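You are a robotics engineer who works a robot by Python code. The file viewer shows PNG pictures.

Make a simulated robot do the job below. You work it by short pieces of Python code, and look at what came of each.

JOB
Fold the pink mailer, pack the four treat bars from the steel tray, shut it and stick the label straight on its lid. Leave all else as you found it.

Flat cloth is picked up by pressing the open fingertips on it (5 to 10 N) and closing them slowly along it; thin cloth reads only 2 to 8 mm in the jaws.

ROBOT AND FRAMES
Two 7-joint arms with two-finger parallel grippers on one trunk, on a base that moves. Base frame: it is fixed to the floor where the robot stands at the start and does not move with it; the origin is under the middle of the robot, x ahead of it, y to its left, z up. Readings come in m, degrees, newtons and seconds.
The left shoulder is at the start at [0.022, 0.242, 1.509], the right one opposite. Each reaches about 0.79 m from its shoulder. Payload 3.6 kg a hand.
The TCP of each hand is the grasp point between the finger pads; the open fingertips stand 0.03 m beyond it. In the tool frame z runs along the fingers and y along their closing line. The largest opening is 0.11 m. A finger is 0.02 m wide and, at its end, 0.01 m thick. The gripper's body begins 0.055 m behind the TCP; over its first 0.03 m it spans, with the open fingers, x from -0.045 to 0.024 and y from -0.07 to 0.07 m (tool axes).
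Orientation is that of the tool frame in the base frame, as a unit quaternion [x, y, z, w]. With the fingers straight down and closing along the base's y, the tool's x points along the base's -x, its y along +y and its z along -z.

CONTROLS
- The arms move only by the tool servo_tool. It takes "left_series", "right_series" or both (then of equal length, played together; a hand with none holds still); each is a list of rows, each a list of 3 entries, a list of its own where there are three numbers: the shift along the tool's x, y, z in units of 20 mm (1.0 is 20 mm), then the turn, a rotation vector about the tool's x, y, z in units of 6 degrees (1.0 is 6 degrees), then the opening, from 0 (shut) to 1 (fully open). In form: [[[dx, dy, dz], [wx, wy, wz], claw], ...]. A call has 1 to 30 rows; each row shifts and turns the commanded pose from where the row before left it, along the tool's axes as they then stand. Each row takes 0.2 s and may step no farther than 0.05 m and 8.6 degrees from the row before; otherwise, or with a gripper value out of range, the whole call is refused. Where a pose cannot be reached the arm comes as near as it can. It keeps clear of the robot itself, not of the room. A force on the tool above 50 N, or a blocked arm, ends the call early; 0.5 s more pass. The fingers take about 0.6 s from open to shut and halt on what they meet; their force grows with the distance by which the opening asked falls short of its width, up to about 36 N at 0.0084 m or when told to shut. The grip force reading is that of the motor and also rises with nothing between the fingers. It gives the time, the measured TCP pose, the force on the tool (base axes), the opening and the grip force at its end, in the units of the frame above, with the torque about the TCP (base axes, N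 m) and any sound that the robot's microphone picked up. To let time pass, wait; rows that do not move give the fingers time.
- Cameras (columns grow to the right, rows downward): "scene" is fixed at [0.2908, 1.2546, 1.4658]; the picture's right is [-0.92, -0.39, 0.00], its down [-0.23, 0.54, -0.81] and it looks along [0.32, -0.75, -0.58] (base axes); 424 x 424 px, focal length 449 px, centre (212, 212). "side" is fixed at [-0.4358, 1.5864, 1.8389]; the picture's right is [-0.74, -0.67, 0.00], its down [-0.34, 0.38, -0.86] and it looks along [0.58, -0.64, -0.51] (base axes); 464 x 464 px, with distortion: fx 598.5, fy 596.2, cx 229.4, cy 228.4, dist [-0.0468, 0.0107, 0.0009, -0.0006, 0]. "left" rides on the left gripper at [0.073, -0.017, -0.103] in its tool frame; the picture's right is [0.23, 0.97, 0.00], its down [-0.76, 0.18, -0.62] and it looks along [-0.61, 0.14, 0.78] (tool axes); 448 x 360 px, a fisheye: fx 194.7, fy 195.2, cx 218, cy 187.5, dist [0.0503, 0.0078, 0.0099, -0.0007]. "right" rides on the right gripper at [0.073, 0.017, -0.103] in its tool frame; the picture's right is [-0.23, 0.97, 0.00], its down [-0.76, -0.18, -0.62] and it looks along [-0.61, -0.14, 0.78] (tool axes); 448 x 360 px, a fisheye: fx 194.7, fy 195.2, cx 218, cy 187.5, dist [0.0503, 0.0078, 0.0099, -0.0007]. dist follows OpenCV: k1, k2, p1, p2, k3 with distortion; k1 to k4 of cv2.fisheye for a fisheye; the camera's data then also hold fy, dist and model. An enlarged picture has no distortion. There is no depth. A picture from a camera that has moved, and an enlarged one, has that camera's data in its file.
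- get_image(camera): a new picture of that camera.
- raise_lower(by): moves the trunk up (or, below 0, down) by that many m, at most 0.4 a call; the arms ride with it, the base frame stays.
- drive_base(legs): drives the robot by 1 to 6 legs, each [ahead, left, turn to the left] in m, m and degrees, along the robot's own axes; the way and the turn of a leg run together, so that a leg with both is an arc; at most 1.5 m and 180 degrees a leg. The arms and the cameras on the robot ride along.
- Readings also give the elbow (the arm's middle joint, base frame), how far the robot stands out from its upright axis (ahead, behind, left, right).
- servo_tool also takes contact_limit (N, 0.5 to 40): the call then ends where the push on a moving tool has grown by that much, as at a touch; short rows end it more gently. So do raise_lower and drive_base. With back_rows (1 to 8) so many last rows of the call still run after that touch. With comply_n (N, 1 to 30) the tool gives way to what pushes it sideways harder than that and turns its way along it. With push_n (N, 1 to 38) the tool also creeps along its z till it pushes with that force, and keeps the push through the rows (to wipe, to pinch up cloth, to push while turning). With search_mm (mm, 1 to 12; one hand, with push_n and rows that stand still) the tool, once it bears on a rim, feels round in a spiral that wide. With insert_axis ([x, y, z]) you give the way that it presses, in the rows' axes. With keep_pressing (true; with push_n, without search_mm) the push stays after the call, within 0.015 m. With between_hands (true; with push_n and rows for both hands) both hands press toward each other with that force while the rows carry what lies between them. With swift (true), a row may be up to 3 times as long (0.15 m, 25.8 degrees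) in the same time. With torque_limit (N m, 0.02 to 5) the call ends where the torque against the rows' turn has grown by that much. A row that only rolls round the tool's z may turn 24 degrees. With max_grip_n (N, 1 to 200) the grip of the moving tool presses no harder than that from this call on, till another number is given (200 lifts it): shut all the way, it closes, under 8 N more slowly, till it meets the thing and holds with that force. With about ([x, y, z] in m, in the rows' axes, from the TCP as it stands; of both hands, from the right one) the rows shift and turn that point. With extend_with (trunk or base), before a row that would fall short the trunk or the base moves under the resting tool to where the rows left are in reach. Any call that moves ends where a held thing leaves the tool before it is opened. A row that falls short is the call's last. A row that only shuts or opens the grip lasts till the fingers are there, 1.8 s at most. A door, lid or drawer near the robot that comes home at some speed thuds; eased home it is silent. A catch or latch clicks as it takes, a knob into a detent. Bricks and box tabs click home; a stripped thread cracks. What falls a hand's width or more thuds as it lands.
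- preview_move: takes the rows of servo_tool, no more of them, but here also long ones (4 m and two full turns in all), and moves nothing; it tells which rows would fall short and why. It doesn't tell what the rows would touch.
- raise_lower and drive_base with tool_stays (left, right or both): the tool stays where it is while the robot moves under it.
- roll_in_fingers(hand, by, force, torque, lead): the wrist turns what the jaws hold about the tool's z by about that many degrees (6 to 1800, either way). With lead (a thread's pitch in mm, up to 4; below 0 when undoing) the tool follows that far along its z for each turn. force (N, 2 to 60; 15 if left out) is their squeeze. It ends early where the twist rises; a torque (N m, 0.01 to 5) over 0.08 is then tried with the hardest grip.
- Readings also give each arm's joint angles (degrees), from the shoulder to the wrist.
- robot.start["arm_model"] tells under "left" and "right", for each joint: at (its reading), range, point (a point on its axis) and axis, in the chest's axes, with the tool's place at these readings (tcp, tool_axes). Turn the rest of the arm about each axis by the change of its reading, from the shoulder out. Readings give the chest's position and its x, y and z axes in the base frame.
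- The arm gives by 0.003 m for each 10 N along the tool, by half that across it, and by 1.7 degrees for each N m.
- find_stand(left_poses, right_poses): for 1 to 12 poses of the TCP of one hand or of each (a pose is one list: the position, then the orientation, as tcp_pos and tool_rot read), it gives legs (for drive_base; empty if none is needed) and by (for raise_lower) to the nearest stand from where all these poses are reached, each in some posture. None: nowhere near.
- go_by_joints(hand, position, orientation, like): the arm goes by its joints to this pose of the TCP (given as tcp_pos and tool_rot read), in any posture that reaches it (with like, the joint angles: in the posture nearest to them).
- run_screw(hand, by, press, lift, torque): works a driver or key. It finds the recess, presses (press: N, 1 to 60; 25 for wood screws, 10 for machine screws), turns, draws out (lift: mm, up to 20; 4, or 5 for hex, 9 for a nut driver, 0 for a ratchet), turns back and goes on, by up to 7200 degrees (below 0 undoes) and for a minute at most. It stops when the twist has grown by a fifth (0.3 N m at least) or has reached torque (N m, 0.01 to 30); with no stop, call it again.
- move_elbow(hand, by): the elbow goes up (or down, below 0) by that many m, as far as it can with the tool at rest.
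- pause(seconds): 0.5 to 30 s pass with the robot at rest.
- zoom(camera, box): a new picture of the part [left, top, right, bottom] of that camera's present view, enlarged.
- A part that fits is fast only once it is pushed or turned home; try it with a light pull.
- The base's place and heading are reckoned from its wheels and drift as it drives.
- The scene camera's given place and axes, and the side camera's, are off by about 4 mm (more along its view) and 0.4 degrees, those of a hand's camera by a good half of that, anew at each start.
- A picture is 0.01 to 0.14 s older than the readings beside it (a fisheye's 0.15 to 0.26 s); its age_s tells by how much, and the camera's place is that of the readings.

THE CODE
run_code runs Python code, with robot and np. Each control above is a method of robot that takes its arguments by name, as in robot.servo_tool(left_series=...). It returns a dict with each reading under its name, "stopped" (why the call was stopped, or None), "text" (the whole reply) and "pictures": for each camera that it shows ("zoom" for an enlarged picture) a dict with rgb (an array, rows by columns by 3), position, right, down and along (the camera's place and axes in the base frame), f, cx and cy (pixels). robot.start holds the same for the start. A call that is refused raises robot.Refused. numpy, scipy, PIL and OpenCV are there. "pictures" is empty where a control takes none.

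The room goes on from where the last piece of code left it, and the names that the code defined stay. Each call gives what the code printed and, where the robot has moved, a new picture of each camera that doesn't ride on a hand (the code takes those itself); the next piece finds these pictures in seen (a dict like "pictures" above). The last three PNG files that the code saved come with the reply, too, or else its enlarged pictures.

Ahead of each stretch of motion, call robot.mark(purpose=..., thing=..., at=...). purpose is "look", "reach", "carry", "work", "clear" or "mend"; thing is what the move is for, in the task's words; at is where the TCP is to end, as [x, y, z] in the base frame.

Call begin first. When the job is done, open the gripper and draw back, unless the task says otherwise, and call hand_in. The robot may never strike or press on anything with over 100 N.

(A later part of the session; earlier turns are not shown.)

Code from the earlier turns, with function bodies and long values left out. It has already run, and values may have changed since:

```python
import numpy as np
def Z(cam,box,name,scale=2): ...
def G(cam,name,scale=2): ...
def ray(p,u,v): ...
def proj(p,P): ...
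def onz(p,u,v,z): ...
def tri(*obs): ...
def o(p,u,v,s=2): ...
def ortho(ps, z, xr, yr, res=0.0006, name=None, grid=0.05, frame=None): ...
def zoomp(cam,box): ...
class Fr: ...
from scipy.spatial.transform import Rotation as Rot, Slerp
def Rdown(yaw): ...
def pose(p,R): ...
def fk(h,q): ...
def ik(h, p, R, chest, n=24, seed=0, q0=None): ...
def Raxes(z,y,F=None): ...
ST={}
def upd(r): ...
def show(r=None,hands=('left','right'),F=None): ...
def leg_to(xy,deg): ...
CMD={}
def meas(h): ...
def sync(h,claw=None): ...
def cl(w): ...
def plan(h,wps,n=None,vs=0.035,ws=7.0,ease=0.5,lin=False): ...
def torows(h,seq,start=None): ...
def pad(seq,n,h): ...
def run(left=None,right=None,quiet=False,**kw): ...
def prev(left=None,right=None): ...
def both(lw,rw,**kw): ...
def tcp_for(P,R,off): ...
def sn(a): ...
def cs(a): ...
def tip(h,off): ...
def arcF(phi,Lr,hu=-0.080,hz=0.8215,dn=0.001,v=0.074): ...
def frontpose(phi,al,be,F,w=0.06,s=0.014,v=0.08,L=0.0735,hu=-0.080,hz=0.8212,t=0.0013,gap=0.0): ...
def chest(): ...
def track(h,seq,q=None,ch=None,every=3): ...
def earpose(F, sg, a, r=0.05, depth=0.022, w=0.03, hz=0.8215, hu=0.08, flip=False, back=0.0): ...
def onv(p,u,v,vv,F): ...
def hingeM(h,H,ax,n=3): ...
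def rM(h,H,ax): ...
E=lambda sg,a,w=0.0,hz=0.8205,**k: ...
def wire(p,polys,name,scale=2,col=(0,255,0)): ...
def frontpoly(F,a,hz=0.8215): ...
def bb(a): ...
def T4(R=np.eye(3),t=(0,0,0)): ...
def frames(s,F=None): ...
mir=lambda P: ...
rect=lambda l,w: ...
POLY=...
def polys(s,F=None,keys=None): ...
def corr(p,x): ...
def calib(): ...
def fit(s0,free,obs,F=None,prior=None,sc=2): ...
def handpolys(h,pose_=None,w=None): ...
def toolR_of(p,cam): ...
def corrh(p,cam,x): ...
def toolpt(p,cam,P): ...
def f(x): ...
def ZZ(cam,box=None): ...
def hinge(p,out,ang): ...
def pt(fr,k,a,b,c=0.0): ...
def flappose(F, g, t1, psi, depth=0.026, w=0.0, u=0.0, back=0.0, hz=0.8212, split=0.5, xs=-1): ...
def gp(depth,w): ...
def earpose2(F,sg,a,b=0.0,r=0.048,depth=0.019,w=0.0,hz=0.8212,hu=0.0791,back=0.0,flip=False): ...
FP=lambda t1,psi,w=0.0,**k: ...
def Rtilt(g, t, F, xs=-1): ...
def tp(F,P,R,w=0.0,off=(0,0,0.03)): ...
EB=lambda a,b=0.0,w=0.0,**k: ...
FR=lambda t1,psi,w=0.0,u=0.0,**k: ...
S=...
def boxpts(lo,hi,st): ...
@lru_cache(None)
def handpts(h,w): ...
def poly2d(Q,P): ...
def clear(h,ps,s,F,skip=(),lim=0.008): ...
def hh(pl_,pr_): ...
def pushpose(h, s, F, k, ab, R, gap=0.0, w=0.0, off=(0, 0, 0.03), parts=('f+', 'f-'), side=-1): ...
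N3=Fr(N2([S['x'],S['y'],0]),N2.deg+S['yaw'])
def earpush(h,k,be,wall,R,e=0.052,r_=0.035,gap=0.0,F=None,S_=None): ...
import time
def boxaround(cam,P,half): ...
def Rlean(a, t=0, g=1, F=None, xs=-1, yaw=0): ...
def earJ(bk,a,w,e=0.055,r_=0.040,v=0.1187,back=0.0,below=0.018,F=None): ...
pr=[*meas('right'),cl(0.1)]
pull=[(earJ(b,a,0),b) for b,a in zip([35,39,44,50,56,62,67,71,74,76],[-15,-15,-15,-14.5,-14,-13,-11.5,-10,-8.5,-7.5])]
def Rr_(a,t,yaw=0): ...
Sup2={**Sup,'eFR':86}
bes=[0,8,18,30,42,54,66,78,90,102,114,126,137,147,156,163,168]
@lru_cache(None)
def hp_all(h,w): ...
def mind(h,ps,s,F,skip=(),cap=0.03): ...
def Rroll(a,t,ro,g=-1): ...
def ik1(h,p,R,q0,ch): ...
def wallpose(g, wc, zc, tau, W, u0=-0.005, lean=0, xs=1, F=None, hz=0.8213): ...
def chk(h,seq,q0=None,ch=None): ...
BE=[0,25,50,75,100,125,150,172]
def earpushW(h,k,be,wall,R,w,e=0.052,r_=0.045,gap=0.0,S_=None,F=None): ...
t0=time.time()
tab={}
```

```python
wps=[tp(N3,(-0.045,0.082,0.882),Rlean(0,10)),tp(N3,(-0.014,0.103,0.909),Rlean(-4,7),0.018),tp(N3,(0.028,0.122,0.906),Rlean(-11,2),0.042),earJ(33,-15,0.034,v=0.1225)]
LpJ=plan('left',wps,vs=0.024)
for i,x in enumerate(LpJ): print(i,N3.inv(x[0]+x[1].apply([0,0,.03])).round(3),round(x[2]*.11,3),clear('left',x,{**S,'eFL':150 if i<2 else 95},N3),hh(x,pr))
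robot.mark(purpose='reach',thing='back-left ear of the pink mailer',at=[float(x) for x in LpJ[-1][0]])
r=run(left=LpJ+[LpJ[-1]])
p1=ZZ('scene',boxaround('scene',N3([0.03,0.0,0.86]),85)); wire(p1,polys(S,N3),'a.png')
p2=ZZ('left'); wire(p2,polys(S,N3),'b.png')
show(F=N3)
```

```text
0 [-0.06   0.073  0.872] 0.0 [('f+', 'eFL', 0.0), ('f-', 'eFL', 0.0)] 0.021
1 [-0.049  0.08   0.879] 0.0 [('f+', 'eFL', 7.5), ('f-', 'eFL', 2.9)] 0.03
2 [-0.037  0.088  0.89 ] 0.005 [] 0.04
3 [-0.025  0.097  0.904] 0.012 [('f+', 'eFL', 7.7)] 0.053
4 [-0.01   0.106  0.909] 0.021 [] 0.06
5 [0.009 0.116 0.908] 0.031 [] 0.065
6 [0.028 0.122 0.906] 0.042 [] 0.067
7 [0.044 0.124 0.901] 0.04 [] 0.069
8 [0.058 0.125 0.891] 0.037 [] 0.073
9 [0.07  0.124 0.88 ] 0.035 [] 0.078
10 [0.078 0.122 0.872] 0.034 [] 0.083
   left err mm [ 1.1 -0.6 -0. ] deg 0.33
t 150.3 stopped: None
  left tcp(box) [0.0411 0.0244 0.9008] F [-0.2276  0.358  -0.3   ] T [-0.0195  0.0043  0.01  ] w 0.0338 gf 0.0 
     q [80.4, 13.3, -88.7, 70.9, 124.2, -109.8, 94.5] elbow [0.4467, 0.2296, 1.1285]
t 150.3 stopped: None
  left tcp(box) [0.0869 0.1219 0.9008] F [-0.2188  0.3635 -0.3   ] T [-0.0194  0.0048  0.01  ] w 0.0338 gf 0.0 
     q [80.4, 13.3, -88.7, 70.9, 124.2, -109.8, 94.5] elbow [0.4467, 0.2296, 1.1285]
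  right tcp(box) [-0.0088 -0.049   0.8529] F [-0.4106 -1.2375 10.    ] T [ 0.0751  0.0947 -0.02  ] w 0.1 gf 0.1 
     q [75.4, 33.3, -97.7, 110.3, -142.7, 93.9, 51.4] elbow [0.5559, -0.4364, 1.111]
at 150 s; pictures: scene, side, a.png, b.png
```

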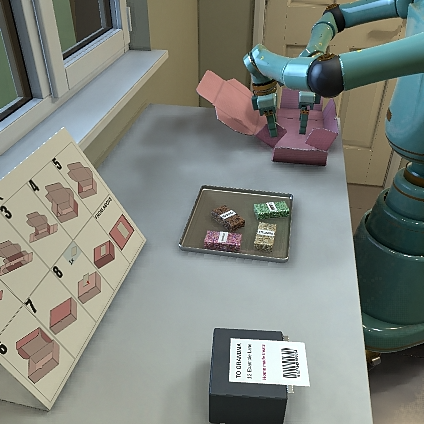

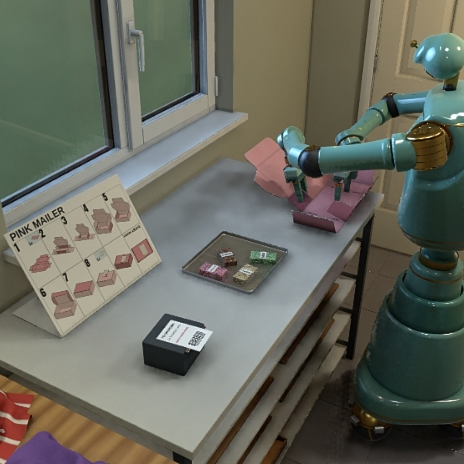

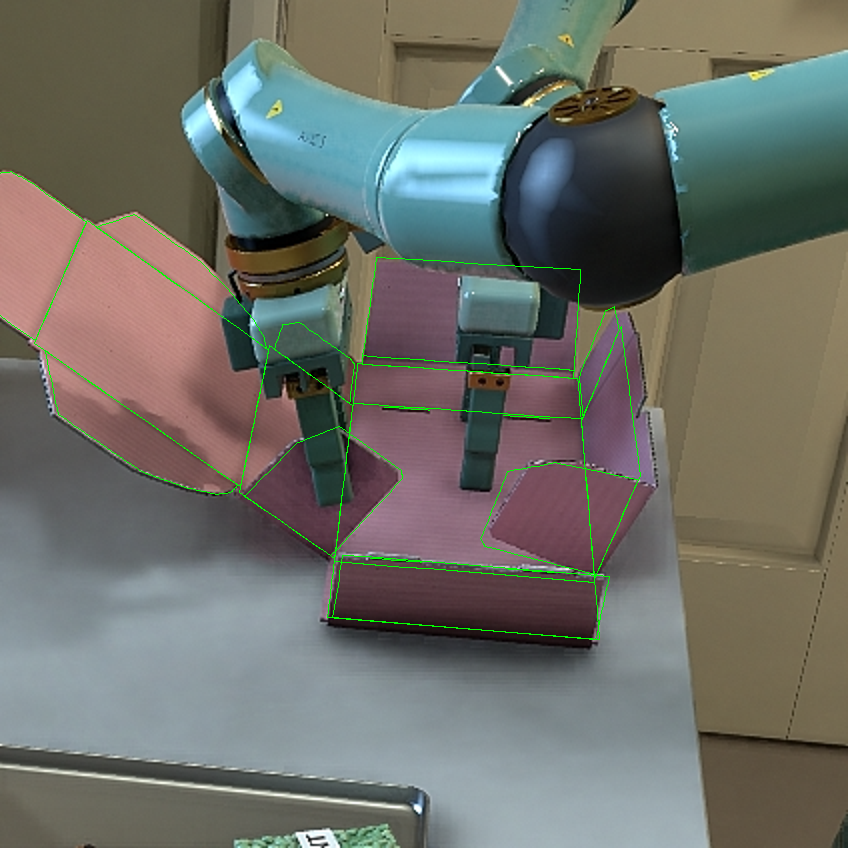

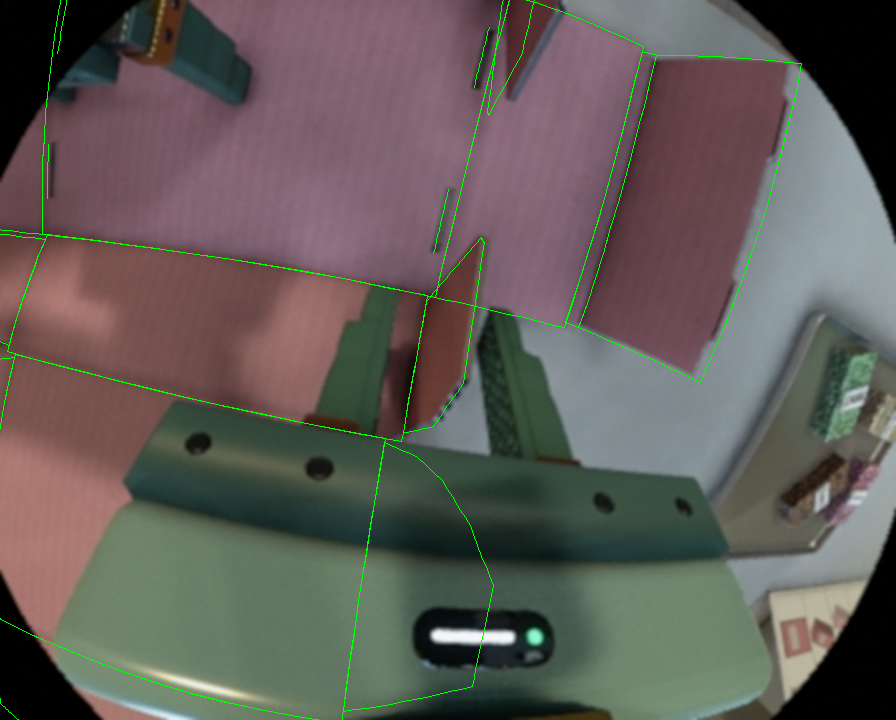

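```python
s=fit(S,['F','eFL'],[(p1,'F',(0.073,-0.120),(653,485)),(p1,'eFL',(0.051,0.067),(560,462)),(p1,'eFL',(0.076,0.054),(522,471)),(p1,'eFL',(0.074,0.005),(490,535)),(p2,'eFL',(0.074,0.005),(511,98)),(p1,'eFR',(0.051,-0.067),(625,312))],F=N3)
S['F']=s['F']; S['eFL']=s['eFL']
robot.mark(purpose='work',thing='back wall of the pink mailer',at=[float(x) for x in pull[-1][0][0]])
c0=earJ(33,-15,0.0,v=0.1192)
r=run(left=[[c0[0],c0[1],0.0]],max_grip_n=18)
H=N3([0.0791,0,0.8213]); ax=N3.R[:,1]
r=run(left=[x for x,_ in pull[:5]]); print('M',rM('left',H,ax))
if not r['stopped']:
    r=run(left=[x for x,_ in pull[5:]]); print('M',rM('left',H,ax))
St={**S,'Bk':76,'eBL':90}
p1=ZZ('scene',boxaround('scene',N3([0.03,0.0,0.90]),85)); wire(p1,polys(St,N3),'a.png')
p2=ZZ('side',boxaround('side',N3([0.03,0.0,0.92]),75)); wire(p2,polys(St,N3),'b.png')
p3=ZZ('left'); wire(p3,polys(St,N3),'c.png')
show(F=N3)
```

```text
{'F': 70.5, 'eFL': 80.2}
res mm [3.6 7.4 2.3 1.1 3.5 1.7]
   left err mm [ 2.6 -0.8 -0.8] deg 0.37
t 151.4 stopped: None
  left tcp(box) [0.0427 0.0209 0.9   ] F [-0.4991 -0.4011  0.1   ] T [ 0.0152 -0.0239 -0.01  ] w 0.0098 gf 0.5 
     q [80.4, 12.9, -88.7, 70.7, 123.7, -109.6, 94.7] elbow [0.4487, 0.227, 1.1307]
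   left err mm [4.5 3.  2.8] deg 1.41
t 153.0 stopped: None
  left tcp(box) [0.0176 0.0236 0.8997] F [3.137  6.2681 5.2   ] T [ 0.2917 -0.3006  0.19  ] w 0.0028 gf 16.9 
     q [80.3, 16.1, -90.2, 80.3, 120.9, -107.2, 100.3] elbow [0.4419, 0.2443, 1.1315]
M 0.032
   left err mm [3.3 2.3 5.4] deg 1.16
t 154.3 stopped: None
  left tcp(box) [-0.0055  0.0223  0.8907] F [1.2931 6.2688 8.2   ] T [ 0.27  -0.306  0.28 ] w 0.0028 gf 16.9 
     q [79.1, 19.5, -91.7, 91.5, 111.4, -102.6, 106.7] elbow [0.4342, 0.2614, 1.1215]
M 0.106
t 154.3 stopped: None
  left tcp(box) [0.0403 0.1209 0.8907] F [1.4465 6.2352 8.2   ] T [ 0.2624 -0.3125  0.28  ] w 0.0028 gf 16.9 
     q [79.1, 19.5, -91.7, 91.5, 111.4, -102.6, 106.7] elbow [0.4342, 0.2614, 1.1215]
  right tcp(box) [-0.0105 -0.0504  0.8536] F [-2.1075 -1.8462 12.7   ] T [0.0847 0.1335 0.24  ] w 0.1 gf 0.0 
     q [75.4, 33.3, -97.8, 110.3, -142.5, 93.8, 50.9] elbow [0.5559, -0.4364, 1.111]
at 154 s; pictures: scene, side, a.png, b.png, c.png
```

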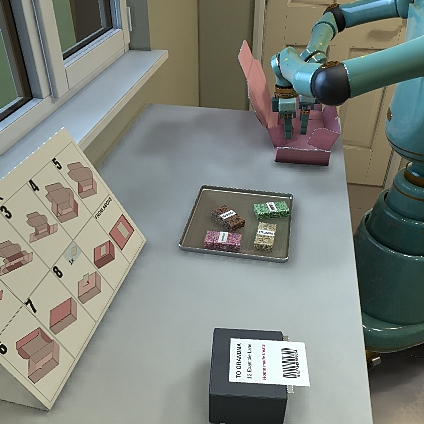

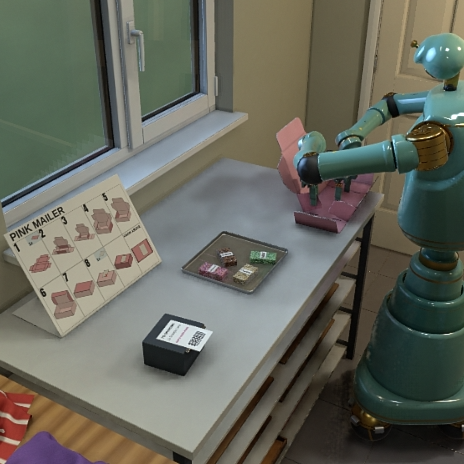

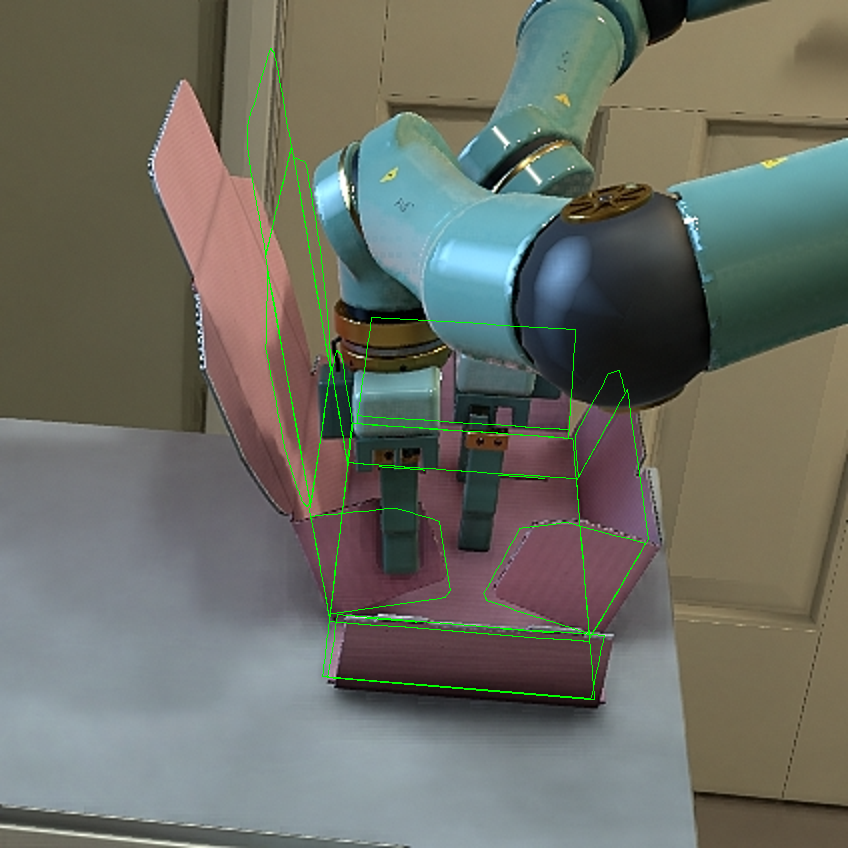

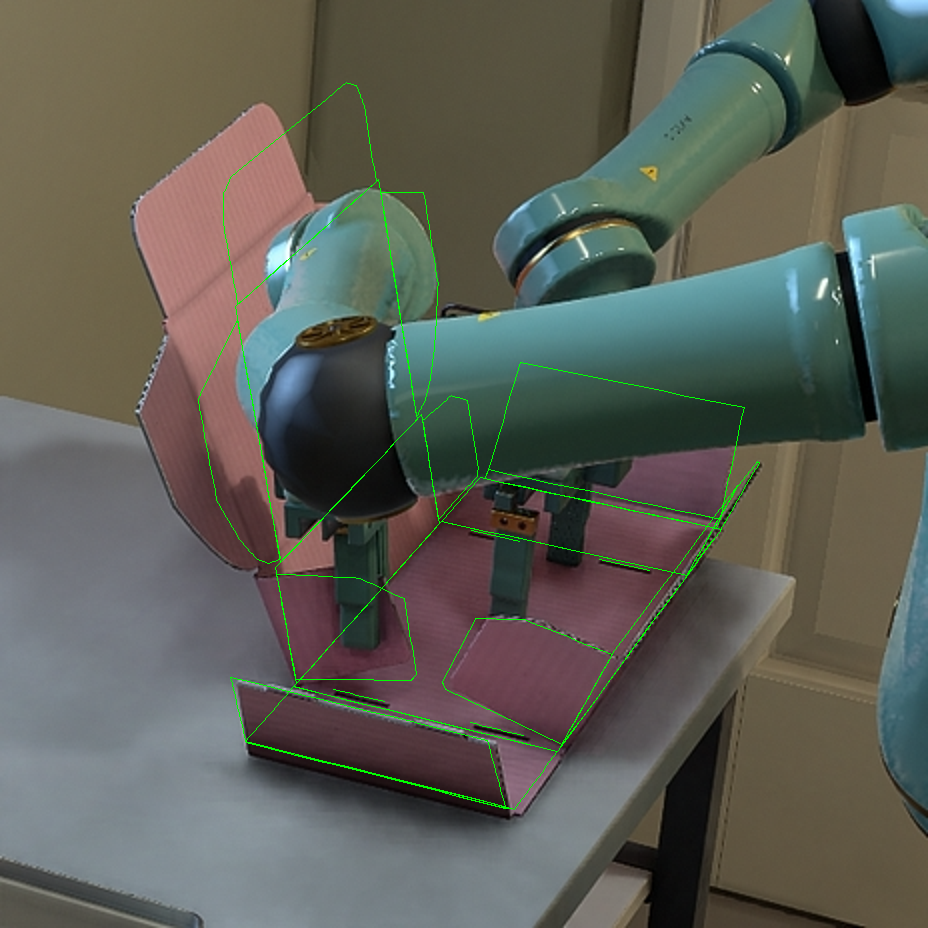

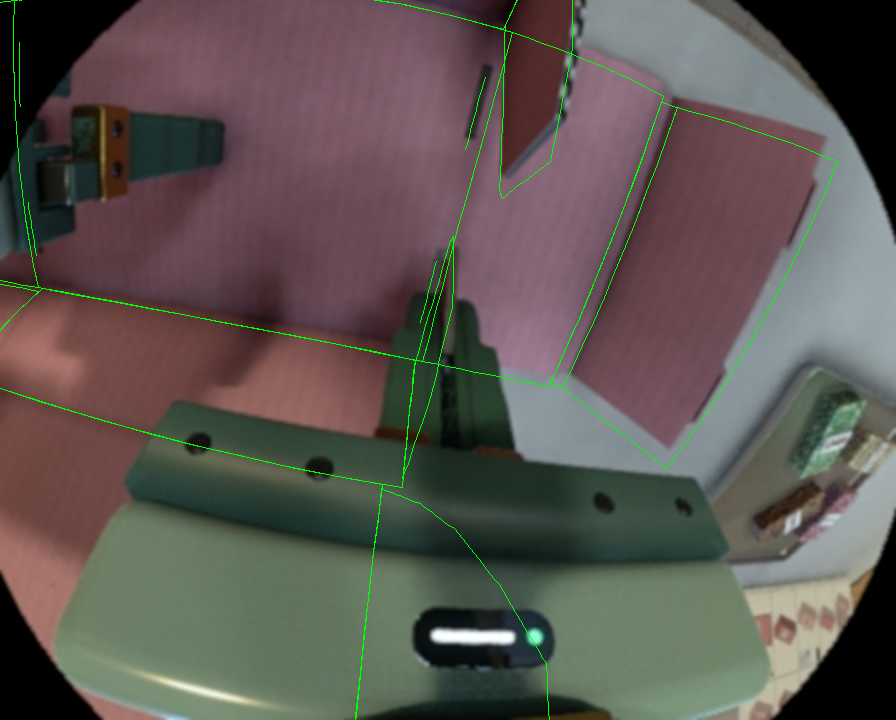

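```python
obs=[(p1,'lid',(0.156,0.112),(193,283)),(p1,'Bk',(0.074,0.120),(291,521)),(p2,'lid',(0.156,0.112),(166,322)),(p2,'Bk',(0.074,0.120),(256,577)),(p2,'dL',(0.0655,-0.126),(138,413)),(p2,'lid',(0.156,-0.112),(309,194)),
(p1,'F',(0.073,-0.120),(662,543)),(p1,'L3',(0.072,0.074),(612,635)),(p1,'L3',(0.072,-0.074),(343,618)),(p1,'L1',(0.073,0.08),(604,703)),(p1,'L1',(0.073,-0.08),(329,683)),
(p3,'L3',(0.072,0.074),(825,136)),(p3,'L3',(0.072,-0.074),(671,447)),(p3,'L1',(0.073,0.08),(664,84)),(p3,'base',(-0.058,0.118),(488,68)),(p3,'base',(-0.026,0.118),(470,137)),(p3,'eFL',(0.074,0.005),(505,176)),
(p2,'base',(-0.058,-0.118),(650,573)),(p2,'base',(-0.026,-0.118),(600,563)),(p2,'base',(-0.058,0.118),(527,739)),(p2,'base',(-0.026,0.118),(471,725)),(p2,'base',(0.058,0.118),(334,690)),(p2,'base',(0.026,0.118),(388,705))]
s=fit({**S,'Bk':65,'eBL':90},['x','y','yaw','Bk','lid','F','eFL','L3'],obs,F=N3,prior={'lid':3})
p4=ZZ('right'); wire(p4,polys(s,N3),'a.png'); wire(p3,polys(s,N3)+handpolys('left'),'b.png'); wire(p2,polys(s,N3)+handpolys('left'),'c.png')
pm,Rm=meas('left'); print('tip',N3.inv(pm+Rm.apply([0,0,.03])),(Rm.as_matrix().T@N3.R).round(3))
```

```text
{'x': -0.0023, 'y': 0.0011, 'yaw': 0.8, 'Bk': 63.8, 'lid': 0.7, 'F': 66.2, 'eFL': 81.9, 'L3': 32.0}
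res mm [ 1.1  1.5  0.7  2.2  0.6  0.7  0.4  1.2  2.6  2.3  2.6 10.2  7.5  1.5  0.3  1.9  0.9  0.6  1.1  1.4  2.8  2.9  1.1]
tip [0.0368 0.121  0.8609] [[-0.993 -0.014  0.116]
 [-0.013  1.     0.005]
 [-0.116  0.003 -0.993]]
at 154 s; pictures: a.png, b.png, c.png
```

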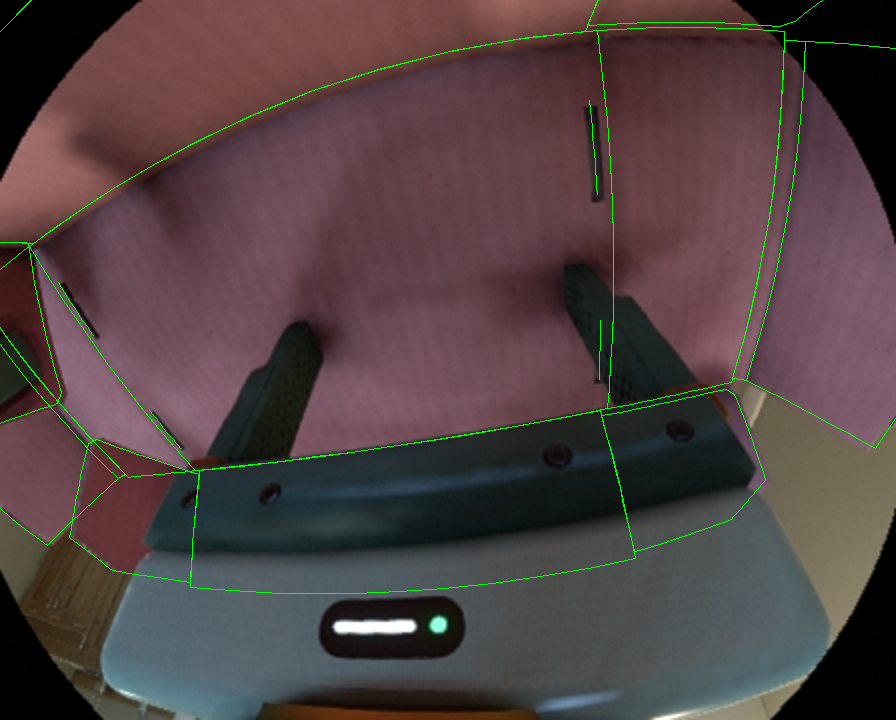

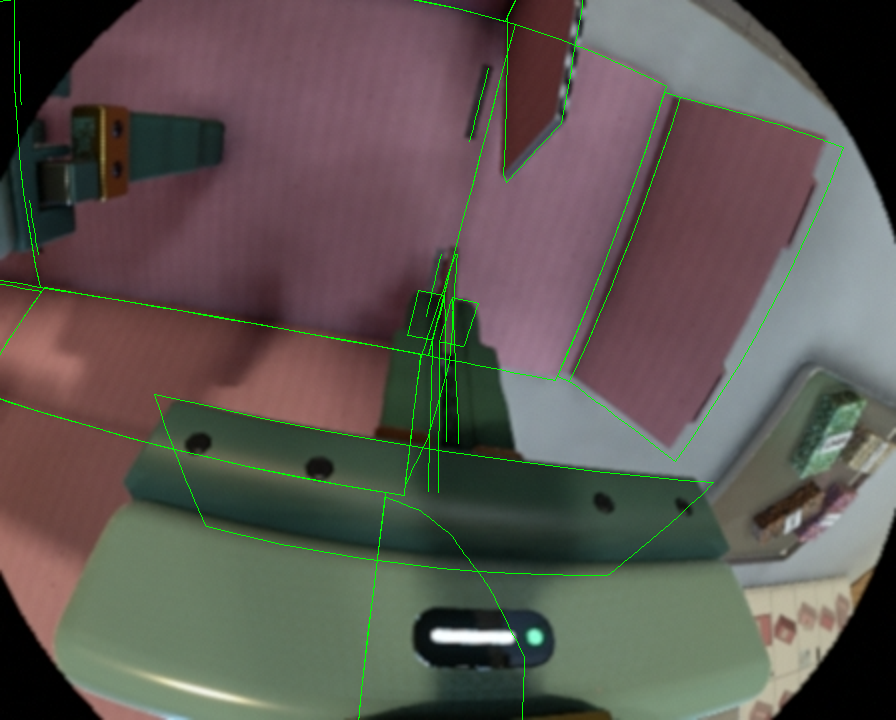

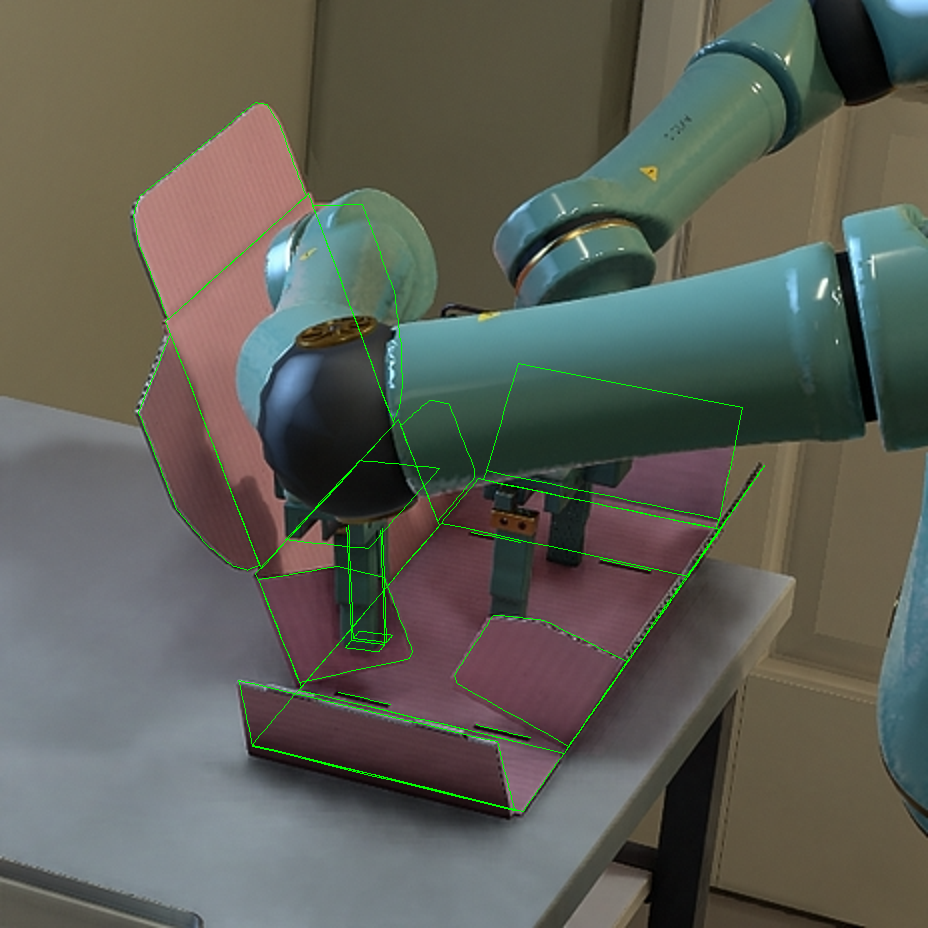

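```python
def newframe(F,s):
    G_=copy.copy(F); G_.c=F([s['x'],s['y'],0.]); G_.c[2]=0; G_.deg=F.deg+s['yaw']; G_.R=Rot.from_euler('z',G_.deg,degrees=True).as_matrix(); return G_
import copy
N4=newframe(N3,s); S={**s,'x':0,'y':0,'yaw':0}; print(N4.c,N4.deg,N4([0.1,0,0.8]),N4.inv(N4([0.1,0,0.8])))
def rotabout(pose,H,ax,deg):
    Q=Rot.from_rotvec(np.array(ax)*np.radians(deg)); return [H+Q.apply(pose[0]-H),Q*pose[1]]+list(pose[2:])
Hb=N4([0.0791,0,0.8213]); axb=-N4.R[:,1]
pm,Rm=meas('left'); offp=CMD['left'][0]-pm; offR=CMD['left'][1]*Rm.inv(); print(offp@N4.R, np.degrees(offR.as_rotvec())@N4.R)
def Lrot(deg,f):
    x=rotabout([pm,Rm],Hb,axb,deg); o2=(offp@N4.R)*[1-0.4*f,1-0.8*f,1]; rv=(offR.as_rotvec()@N4.R)*[1-.7*f,1,1-.7*f]
    return [x[0]+N4.R@o2,Rot.from_rotvec(N4.R@rv)*x[1],0.0]
tt=np.linspace(0,1,11)[1:]; tt=.5*tt+.5*(3*tt**2-2*tt**3)
Lup=[Lrot(27.0*t,t) for t in tt]
def RR(a,t,ro=270,F=None): return Rlean(a,t,g=-1,F=F or N4)*Rot.from_euler('z',ro,degrees=True)
print('x axis',RR(0,0).as_matrix()[:,0]@N4.R,'y',RR(0,0).as_matrix()[:,1]@N4.R)
def earfar(k,be,wall,R,w,e=0.052,r_=0.04,gap=0.0,S_=None,F=None,h='right'):
    F=F or N4; s={**(S_ or S),k:be,('Bk' if k[1]=='B' else 'F'):wall}; sg=1 if POLY[k][0][1]>0 else -1
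    sy=np.sign(R.as_matrix()[:,1]@F.R[:,0])
    return pushpose(h,s,F,k,(e,sg*r_),R,gap=gap,w=w,off=(0,sy*(w/2+0.005),0.03),parts=('f+' if sy>0 else 'f-',)),s
Sup={**S,'Bk':91,'eBL':90}
keyF=[(0,66,.004,22,0.008),(10,70,.012,21,0),(25,76,.028,19,0),(42,78,.044,16,0),(60,78,.056,13,0),(78,77,.064,10,0),(96,76,.068,7,0),(114,75,.066,4,0),(130,76,.056,2,0),(144,80,.040,0,0),(155,86,.024,0,0),(164,90,.0135,0,0)]
swFR=[earfar('eFR',be,wl,RR(0,t),w,gap=gp,S_=Sup) for be,wl,w,t,gp in keyF]
for x,s_ in swFR:
    c=N4.inv(x[0]+x[1].apply([0,0,.03])); print(s_['eFR'],c.round(4),'near pad u %.4f'%(c[0]-x[2]*.055),'wall top %.4f'%(-0.0791-0.072*cs(s_['F'])-0.0012),clear('right',x,s_,N4,skip=('eFR',)))
for o_ in chk('right',[x for x,_ in swFR[::2]]+[swFR[-1][0]],q0=[75,33,-98,110,-143,94,-40]): print('   ',o_)
print(clear('left',[*rotabout([pm,Rm],Hb,axb,27.5),cl(0.003)],{**Sup,'F':66},N4,skip=('eBL',),lim=0.02),clear('left',[*rotabout([pm,Rm],Hb,axb,27.5),cl(0.003)],{**Sup,'F':90},N4,skip=('eBL',),lim=0.02))
print(chk('left',Lup[-1:]))
```

```text
[ 0.5616 -0.1047  0.    ] 14.720570129796565 [ 0.6583 -0.0793  0.8   ] [0.1 0.  0.8]
[-0.0033 -0.0021 -0.0054] [-0.278   0.8327 -0.7594]
x axis [ 0. -1.  0.] y [-1. -0.  0.]
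0 [-0.1305 -0.1701  0.8448] near pad u -0.1325 wall top -0.1096 []
10 [-0.1139 -0.1728  0.8548] near pad u -0.1199 wall top -0.1049 []
25 [-0.101  -0.1722  0.8613] near pad u -0.1150 wall top -0.0977 []
42 [-0.0913 -0.1666  0.8649] near pad u -0.1133 wall top -0.0953 []
60 [-0.083  -0.1554  0.8679] near pad u -0.1110 wall top -0.0953 []
78 [-0.0784 -0.141   0.8706] near pad u -0.1104 wall top -0.0965 []
96 [-0.0769 -0.1248  0.8724] near pad u -0.1109 wall top -0.0977 []
114 [-0.0772 -0.1089  0.873 ] near pad u -0.1102 wall top -0.0989 []
130 [-0.076  -0.0948  0.8711] near pad u -0.1040 wall top -0.0977 [('f+', 'F', 6.3)]
144 [-0.0724 -0.0836  0.8671] near pad u -0.0924 wall top -0.0928 [('f+', 'F', 0.0)]
155 [-0.0682 -0.0763  0.8629] near pad u -0.0802 wall top -0.0853 [('f+', 'F', 0.0)]
164 [-0.068  -0.0717  0.8609] near pad u -0.0748 wall top -0.0803 [('f+', 'F', 0.0)]
    ([101, 61, -147, 140, -163, 46, -172], 0.314, 0)
    ([108, 55, -147, 140, -155, 50, -172], 0.334, 0)
    ([113, 46, -147, 139, -147, 53, -172], 0.265, 0)
    ([118, 35, -147, 137, -137, 51, -172], 0.155, 0)
    ([120, 24, -147, 134, -126, 48, -172], 0.066, 0)
    ([120, 17, -147, 130, -120, 45, -172], 0.041, 0)
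    ([120, 16, -147, 129, -119, 44, -172], 0.034, 0)
[('f+', 'table', 15.1), ('f+', 'base', 12.6), ('f+', 'L1', 12.6), ('f-', 'table', 15.1), ('f-', 'base', 12.6), ('f-', 'L1', 13.5), ('body', 'eFL', 11.4)] [('f+', 'table', 15.1), ('f+', 'base', 12.6), ('f+', 'eFL', 6.4), ('f+', 'L1', 12.6), ('f-', 'table', 15.1), ('f-', 'base', 12.6), ('f-', 'eFL', 12.3), ('f-', 'L1', 13.5)]
[([72, 22, -97, 112, 75, -104, 129], 0.0, 32)]
at 154 s; pictures: none, as the robot has not moved
```

```python
def jaws(u_near,u_far,v,z,a=0,t=0,F=None):
    F=F or N4; return tp(F,((u_near+u_far)/2,v,z),RR(a,t,F=F),u_far-u_near)
keyJ=[(-0.1300,-0.1260,-0.171,0.853,22),(-0.120,-0.108,-0.173,0.856,21),(-0.115,-0.087,-0.172,0.859,19),(-0.113,-0.069,-0.167,0.861,16),(-0.112,-0.055,-0.156,0.862,13),(-0.112,-0.046,-0.141,0.862,10),(-0.112,-0.043,-0.125,0.862,7),(-0.111,-0.044,-0.108,0.862,4),(-0.107,-0.047,-0.093,0.861,2),(-0.099,-0.052,-0.081,0.860,0),(-0.089,-0.059,-0.074,0.859,0),(-0.0815,-0.0655,-0.071,0.858,0),(-0.0803,-0.0663,-0.071,0.858,0)]
swFR=[jaws(a,b,v,z,0,t) for a,b,v,z,t in keyJ]
for o_ in chk('right',swFR[::2],q0=[75,33,-98,110,-143,94,141]): print('   ',o_)
CMD['right']=[*meas('right'),cl(0.1)]
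wR=[tp(N4,(-0.022,-0.052,0.868),RR(0,0,182),0.085),tp(N4,(-0.05,-0.085,0.915),RR(0,6,205),0.04),tp(N4,(-0.105,-0.14,0.918),RR(0,16,248),0.008),tp(N4,(-0.133,-0.168,0.885),RR(0,22,270),0.004),swFR[0]]
Rgo=plan('right',wR,vs=0.03,ws=7.5)
n=len(Rgo); Lseq=[CMD['left']]*1+Lup; Lseq=Lseq+[Lseq[-1]]*(n-len(Lseq)); bks=[63.8]+list(63.8+27*tt)+[90.8]*n
for i,x in enumerate(Rgo): print(i,N4.inv(x[0]+x[1].apply([0,0,.03])).round(3),round(x[2]*.11,3),round(bks[i]),clear('right',x,{**S,'Bk':bks[i]},N4,lim=0.012),hh(Lseq[i],x))
prev(left=Lup,right=Rgo+swFR)
```

```text
([69, 80, -99, 135, -122, 59, 126], 0.0, 9)
    ([72, 76, -97, 133, -123, 65, 126], 0.0, 11)
    ([75, 68, -98, 132, -130, 75, 133], 0.0, 12)
    ([78, 58, -100, 132, -138, 85, 141], 0.0, 12)
    ([80, 47, -102, 131, -143, 93, 147], 0.0, 13)
    ([80, 41, -102, 129, -144, 96, 149], 0.0, 15)
    ([80, 41, -102, 128, -144, 96, 150], 0.0, 16)
0 [-0.013 -0.051  0.839] 0.095 64 [] 0.054
1 [-0.018 -0.051  0.857] 0.09 66 [] 0.055
2 [-0.024 -0.053  0.873] 0.082 68 [] 0.058
3 [-0.031 -0.058  0.889] 0.071 71 [] 0.068
4 [-0.038 -0.069  0.904] 0.058 74 [] 0.082
5 [-0.047 -0.081  0.914] 0.045 77 [] 0.097
6 [-0.056 -0.091  0.915] 0.037 81 [] 0.109
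7 [-0.065 -0.101  0.916] 0.031 84 [] 0.123
8 [-0.075 -0.11   0.917] 0.026 87 [] 0.138
9 [-0.085 -0.12   0.917] 0.02 89 [] 0.154
10 [-0.094 -0.129  0.918] 0.015 91 [] 0.171
11 [-0.103 -0.138  0.918] 0.009 91 [] 0.187
12 [-0.113 -0.147  0.916] 0.007 91 [] 0.203
13 [-0.123 -0.157  0.908] 0.006 91 [] 0.219
14 [-0.13  -0.165  0.896] 0.005 91 [] 0.232
15 [-0.133 -0.168  0.885] 0.004 91 [] 0.239
16 [-0.131 -0.17   0.869] 0.004 91 [] 0.238
17 [-0.128 -0.171  0.853] 0.004 91 [('f-', 'eFR', 4.6)] 0.237
preview left 10 every row is in reach
preview right 31 every row is in reach
at 154 s; pictures: scene, side
```

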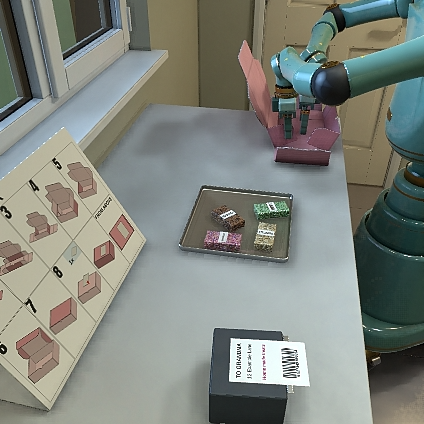

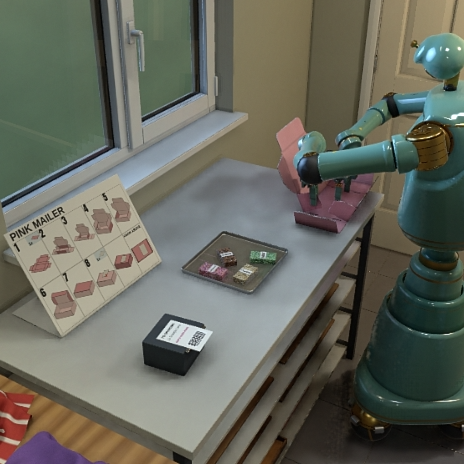

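```python
robot.mark(purpose='work',thing='back wall of the pink mailer',at=[float(x) for x in Lup[-1][0]])
r=run(left=Lseq[:14],right=Rgo[:14],max_grip_n=200)
print('M',rM('left',Hb,N4.R[:,1]))
St={**S,'Bk':91,'eBL':90}
p1=ZZ('scene',boxaround('scene',N3([0.03,0.0,0.90]),85)); wire(p1,polys(St,N4),'a.png')
p2=ZZ('side',boxaround('side',N3([0.03,0.0,0.92]),75)); wire(p2,polys(St,N4),'b.png')
p3=ZZ('right'); wire(p3,polys(St,N4),'c.png'); p4=ZZ('left')
show(F=N4)
```

```text
left err mm [ 2.9 -0.6  6.7] deg 0.41
   right err mm [-1.7  1.3 -4.7] deg 0.24
t 158.3 stopped: None
  left tcp(box) [-0.0323  0.0202  0.8686] F [ 2.2554 -1.8339 15.    ] T [ 0.0423 -0.0401 -0.02  ] w 0.0021 gf 35.8 
     q [73.9, 22.5, -98.6, 112.5, 75.5, -102.5, 129.4] elbow [0.4147, 0.2708, 1.0949]
  right tcp(box) [-0.1631 -0.2689  0.9313] F [-0.0759  0.1193  0.5   ] T [-0.0043 -0.0195  0.    ] w 0.0069 gf 0.0 
     q [52.6, 78.0, -70.3, 142.0, -126.4, 77.8, 116.9] elbow [0.4098, -0.6249, 1.1616]
M 0.989
t 158.3 stopped: None
  left tcp(box) [0.0173 0.1181 0.8686] F [ 2.1843 -1.918  15.    ] T [ 0.0407 -0.0417 -0.02  ] w 0.0021 gf 35.8 
     q [73.9, 22.5, -98.6, 112.5, 75.5, -102.5, 129.4] elbow [0.4147, 0.2708, 1.0949]
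  right tcp(box) [-0.1244 -0.1659  0.9313] F [-0.0713  0.1221  0.5   ] T [-0.0051 -0.0193  0.    ] w 0.0069 gf 0.0 
     q [52.6, 78.0, -70.3, 142.0, -126.4, 77.8, 116.9] elbow [0.4098, -0.6249, 1.1616]
at 158 s; pictures: scene, side, a.png, b.png, c.png
```

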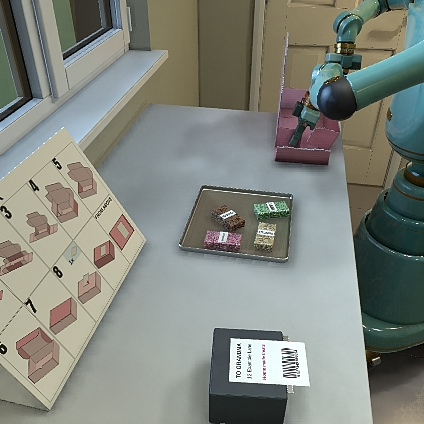

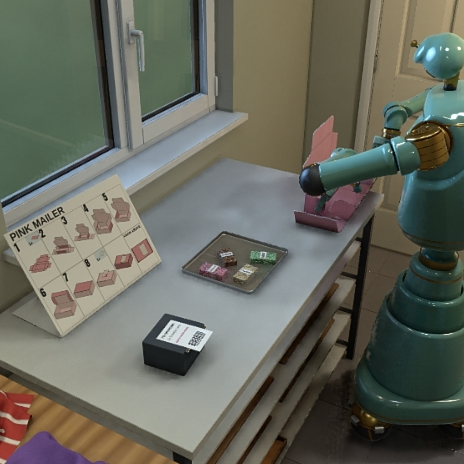

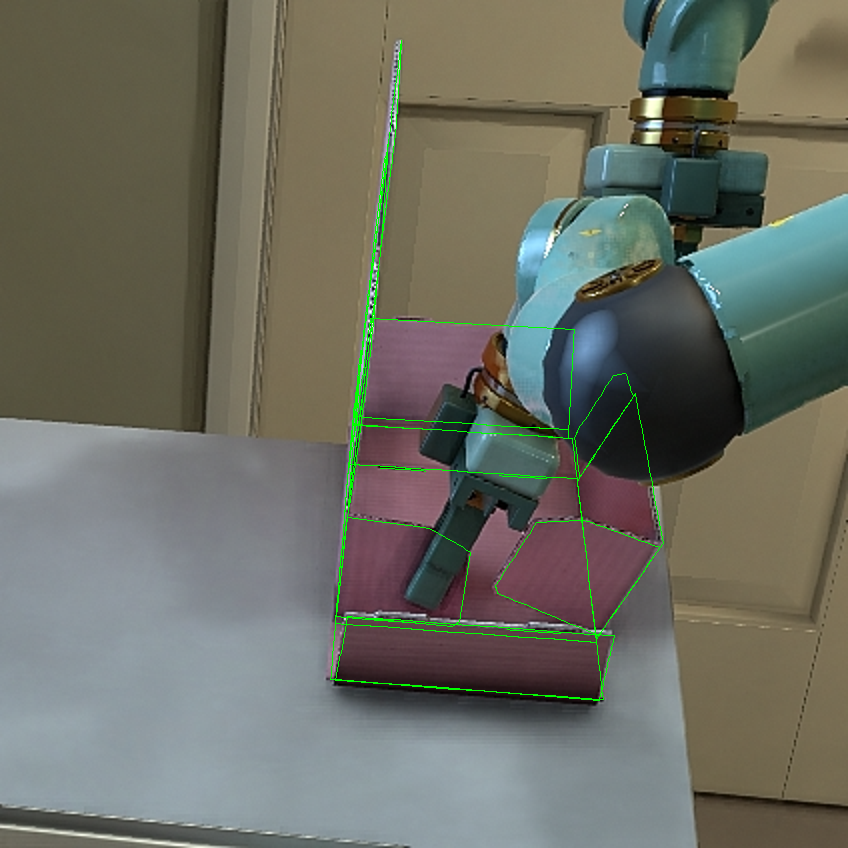

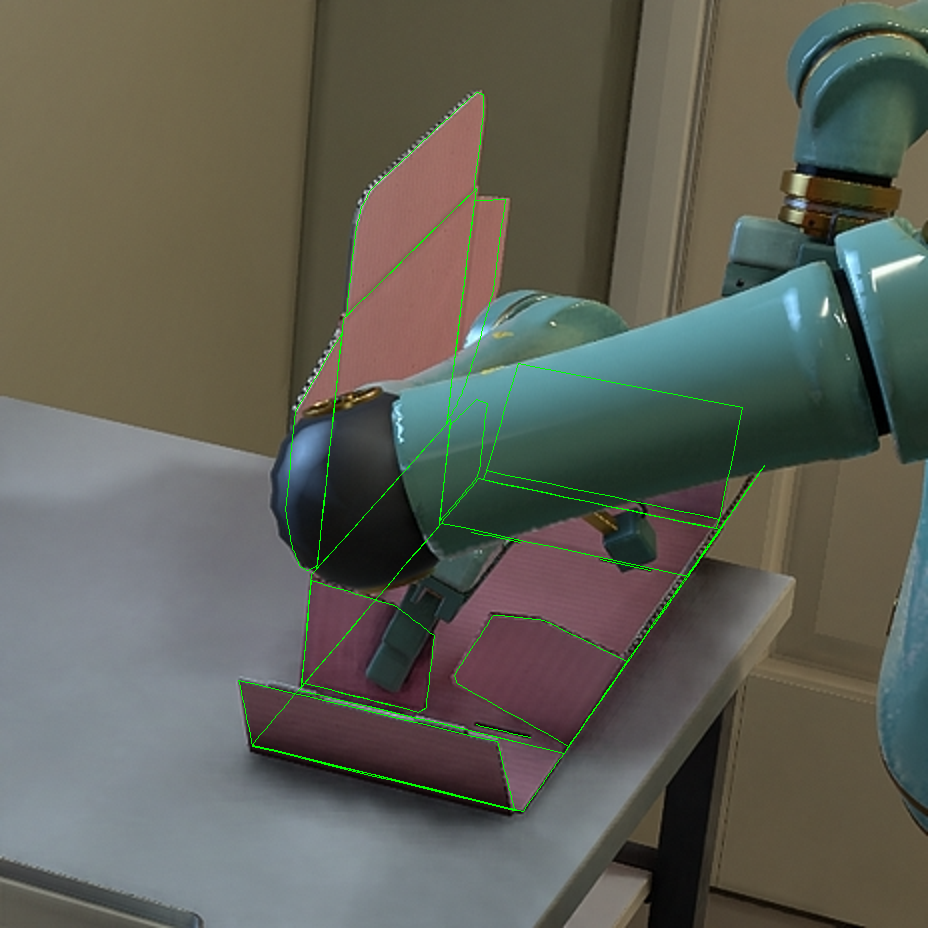

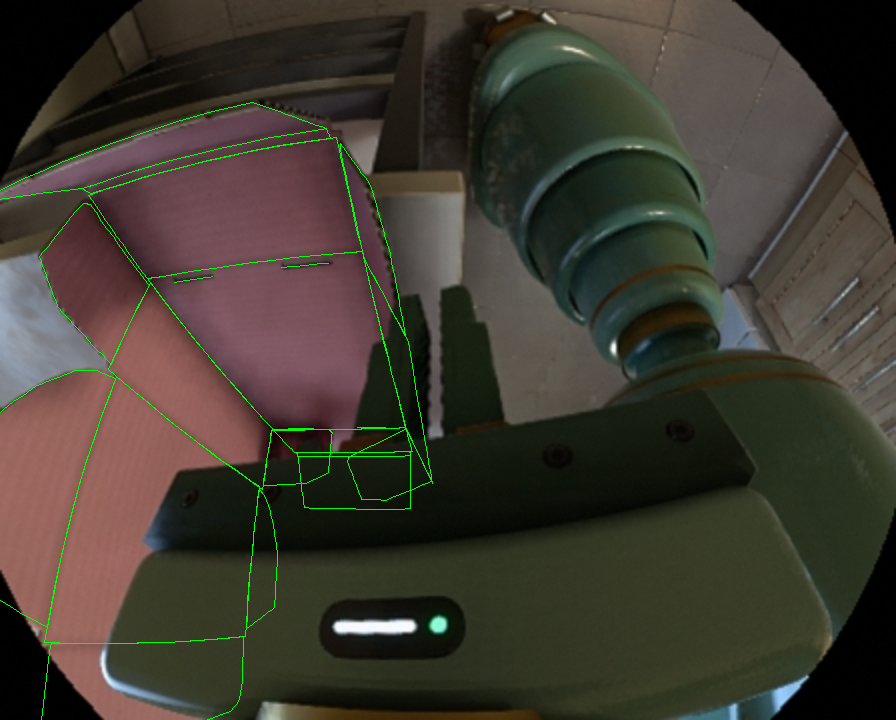

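```python
S['Bk']=91; S['eBL']=90
sync('right')
seq=plan('right',[Rgo[15],swFR[0]],vs=0.022,ease=0)
robot.mark(purpose='work',thing='front-right ear of the pink mailer',at=[float(x) for x in swFR[-1][0]])
r=run(right=seq+swFR[1:9],max_grip_n=15)
St={**S,'eFR':130,'F':76}
p3=ZZ('right'); wire(p3,polys(St,N4),'c.png')
p1=ZZ('scene',boxaround('scene',N3([0.0,0.0,0.88]),70)); wire(p1,polys(St,N4),'a.png')
show(F=N4)
```

```text
right err mm [ 2.5 -1.4 -0.2] deg 0.38
t 161.2 stopped: None
  right tcp(box) [-0.116  -0.1967  0.8908] F [ 1.3121 -1.0092  0.6   ] T [-0.0076 -0.0803  0.01  ] w 0.0612 gf 0.0 
     q [63.4, 47.4, -83.5, 130.5, -152.9, 107.2, 135.8] elbow [0.5092, -0.5133, 1.0923]
t 161.2 stopped: None
  left tcp(box) [0.0171 0.1182 0.8686] F [ 0.8196 -0.4221 11.9   ] T [ 0.0061 -0.0947  0.11  ] w 0.0021 gf 35.6 
     q [73.7, 22.5, -98.7, 112.3, 75.4, -102.4, 129.5] elbow [0.4147, 0.2708, 1.0949]
  right tcp(box) [-0.0746 -0.0955  0.8908] F [ 1.2729 -1.0582  0.6   ] T [-0.0107 -0.0799  0.01  ] w 0.0612 gf 0.0 
     q [63.4, 47.4, -83.5, 130.5, -152.9, 107.2, 135.8] elbow [0.5092, -0.5133, 1.0923]
at 161 s; pictures: scene, side, c.png, a.png
```

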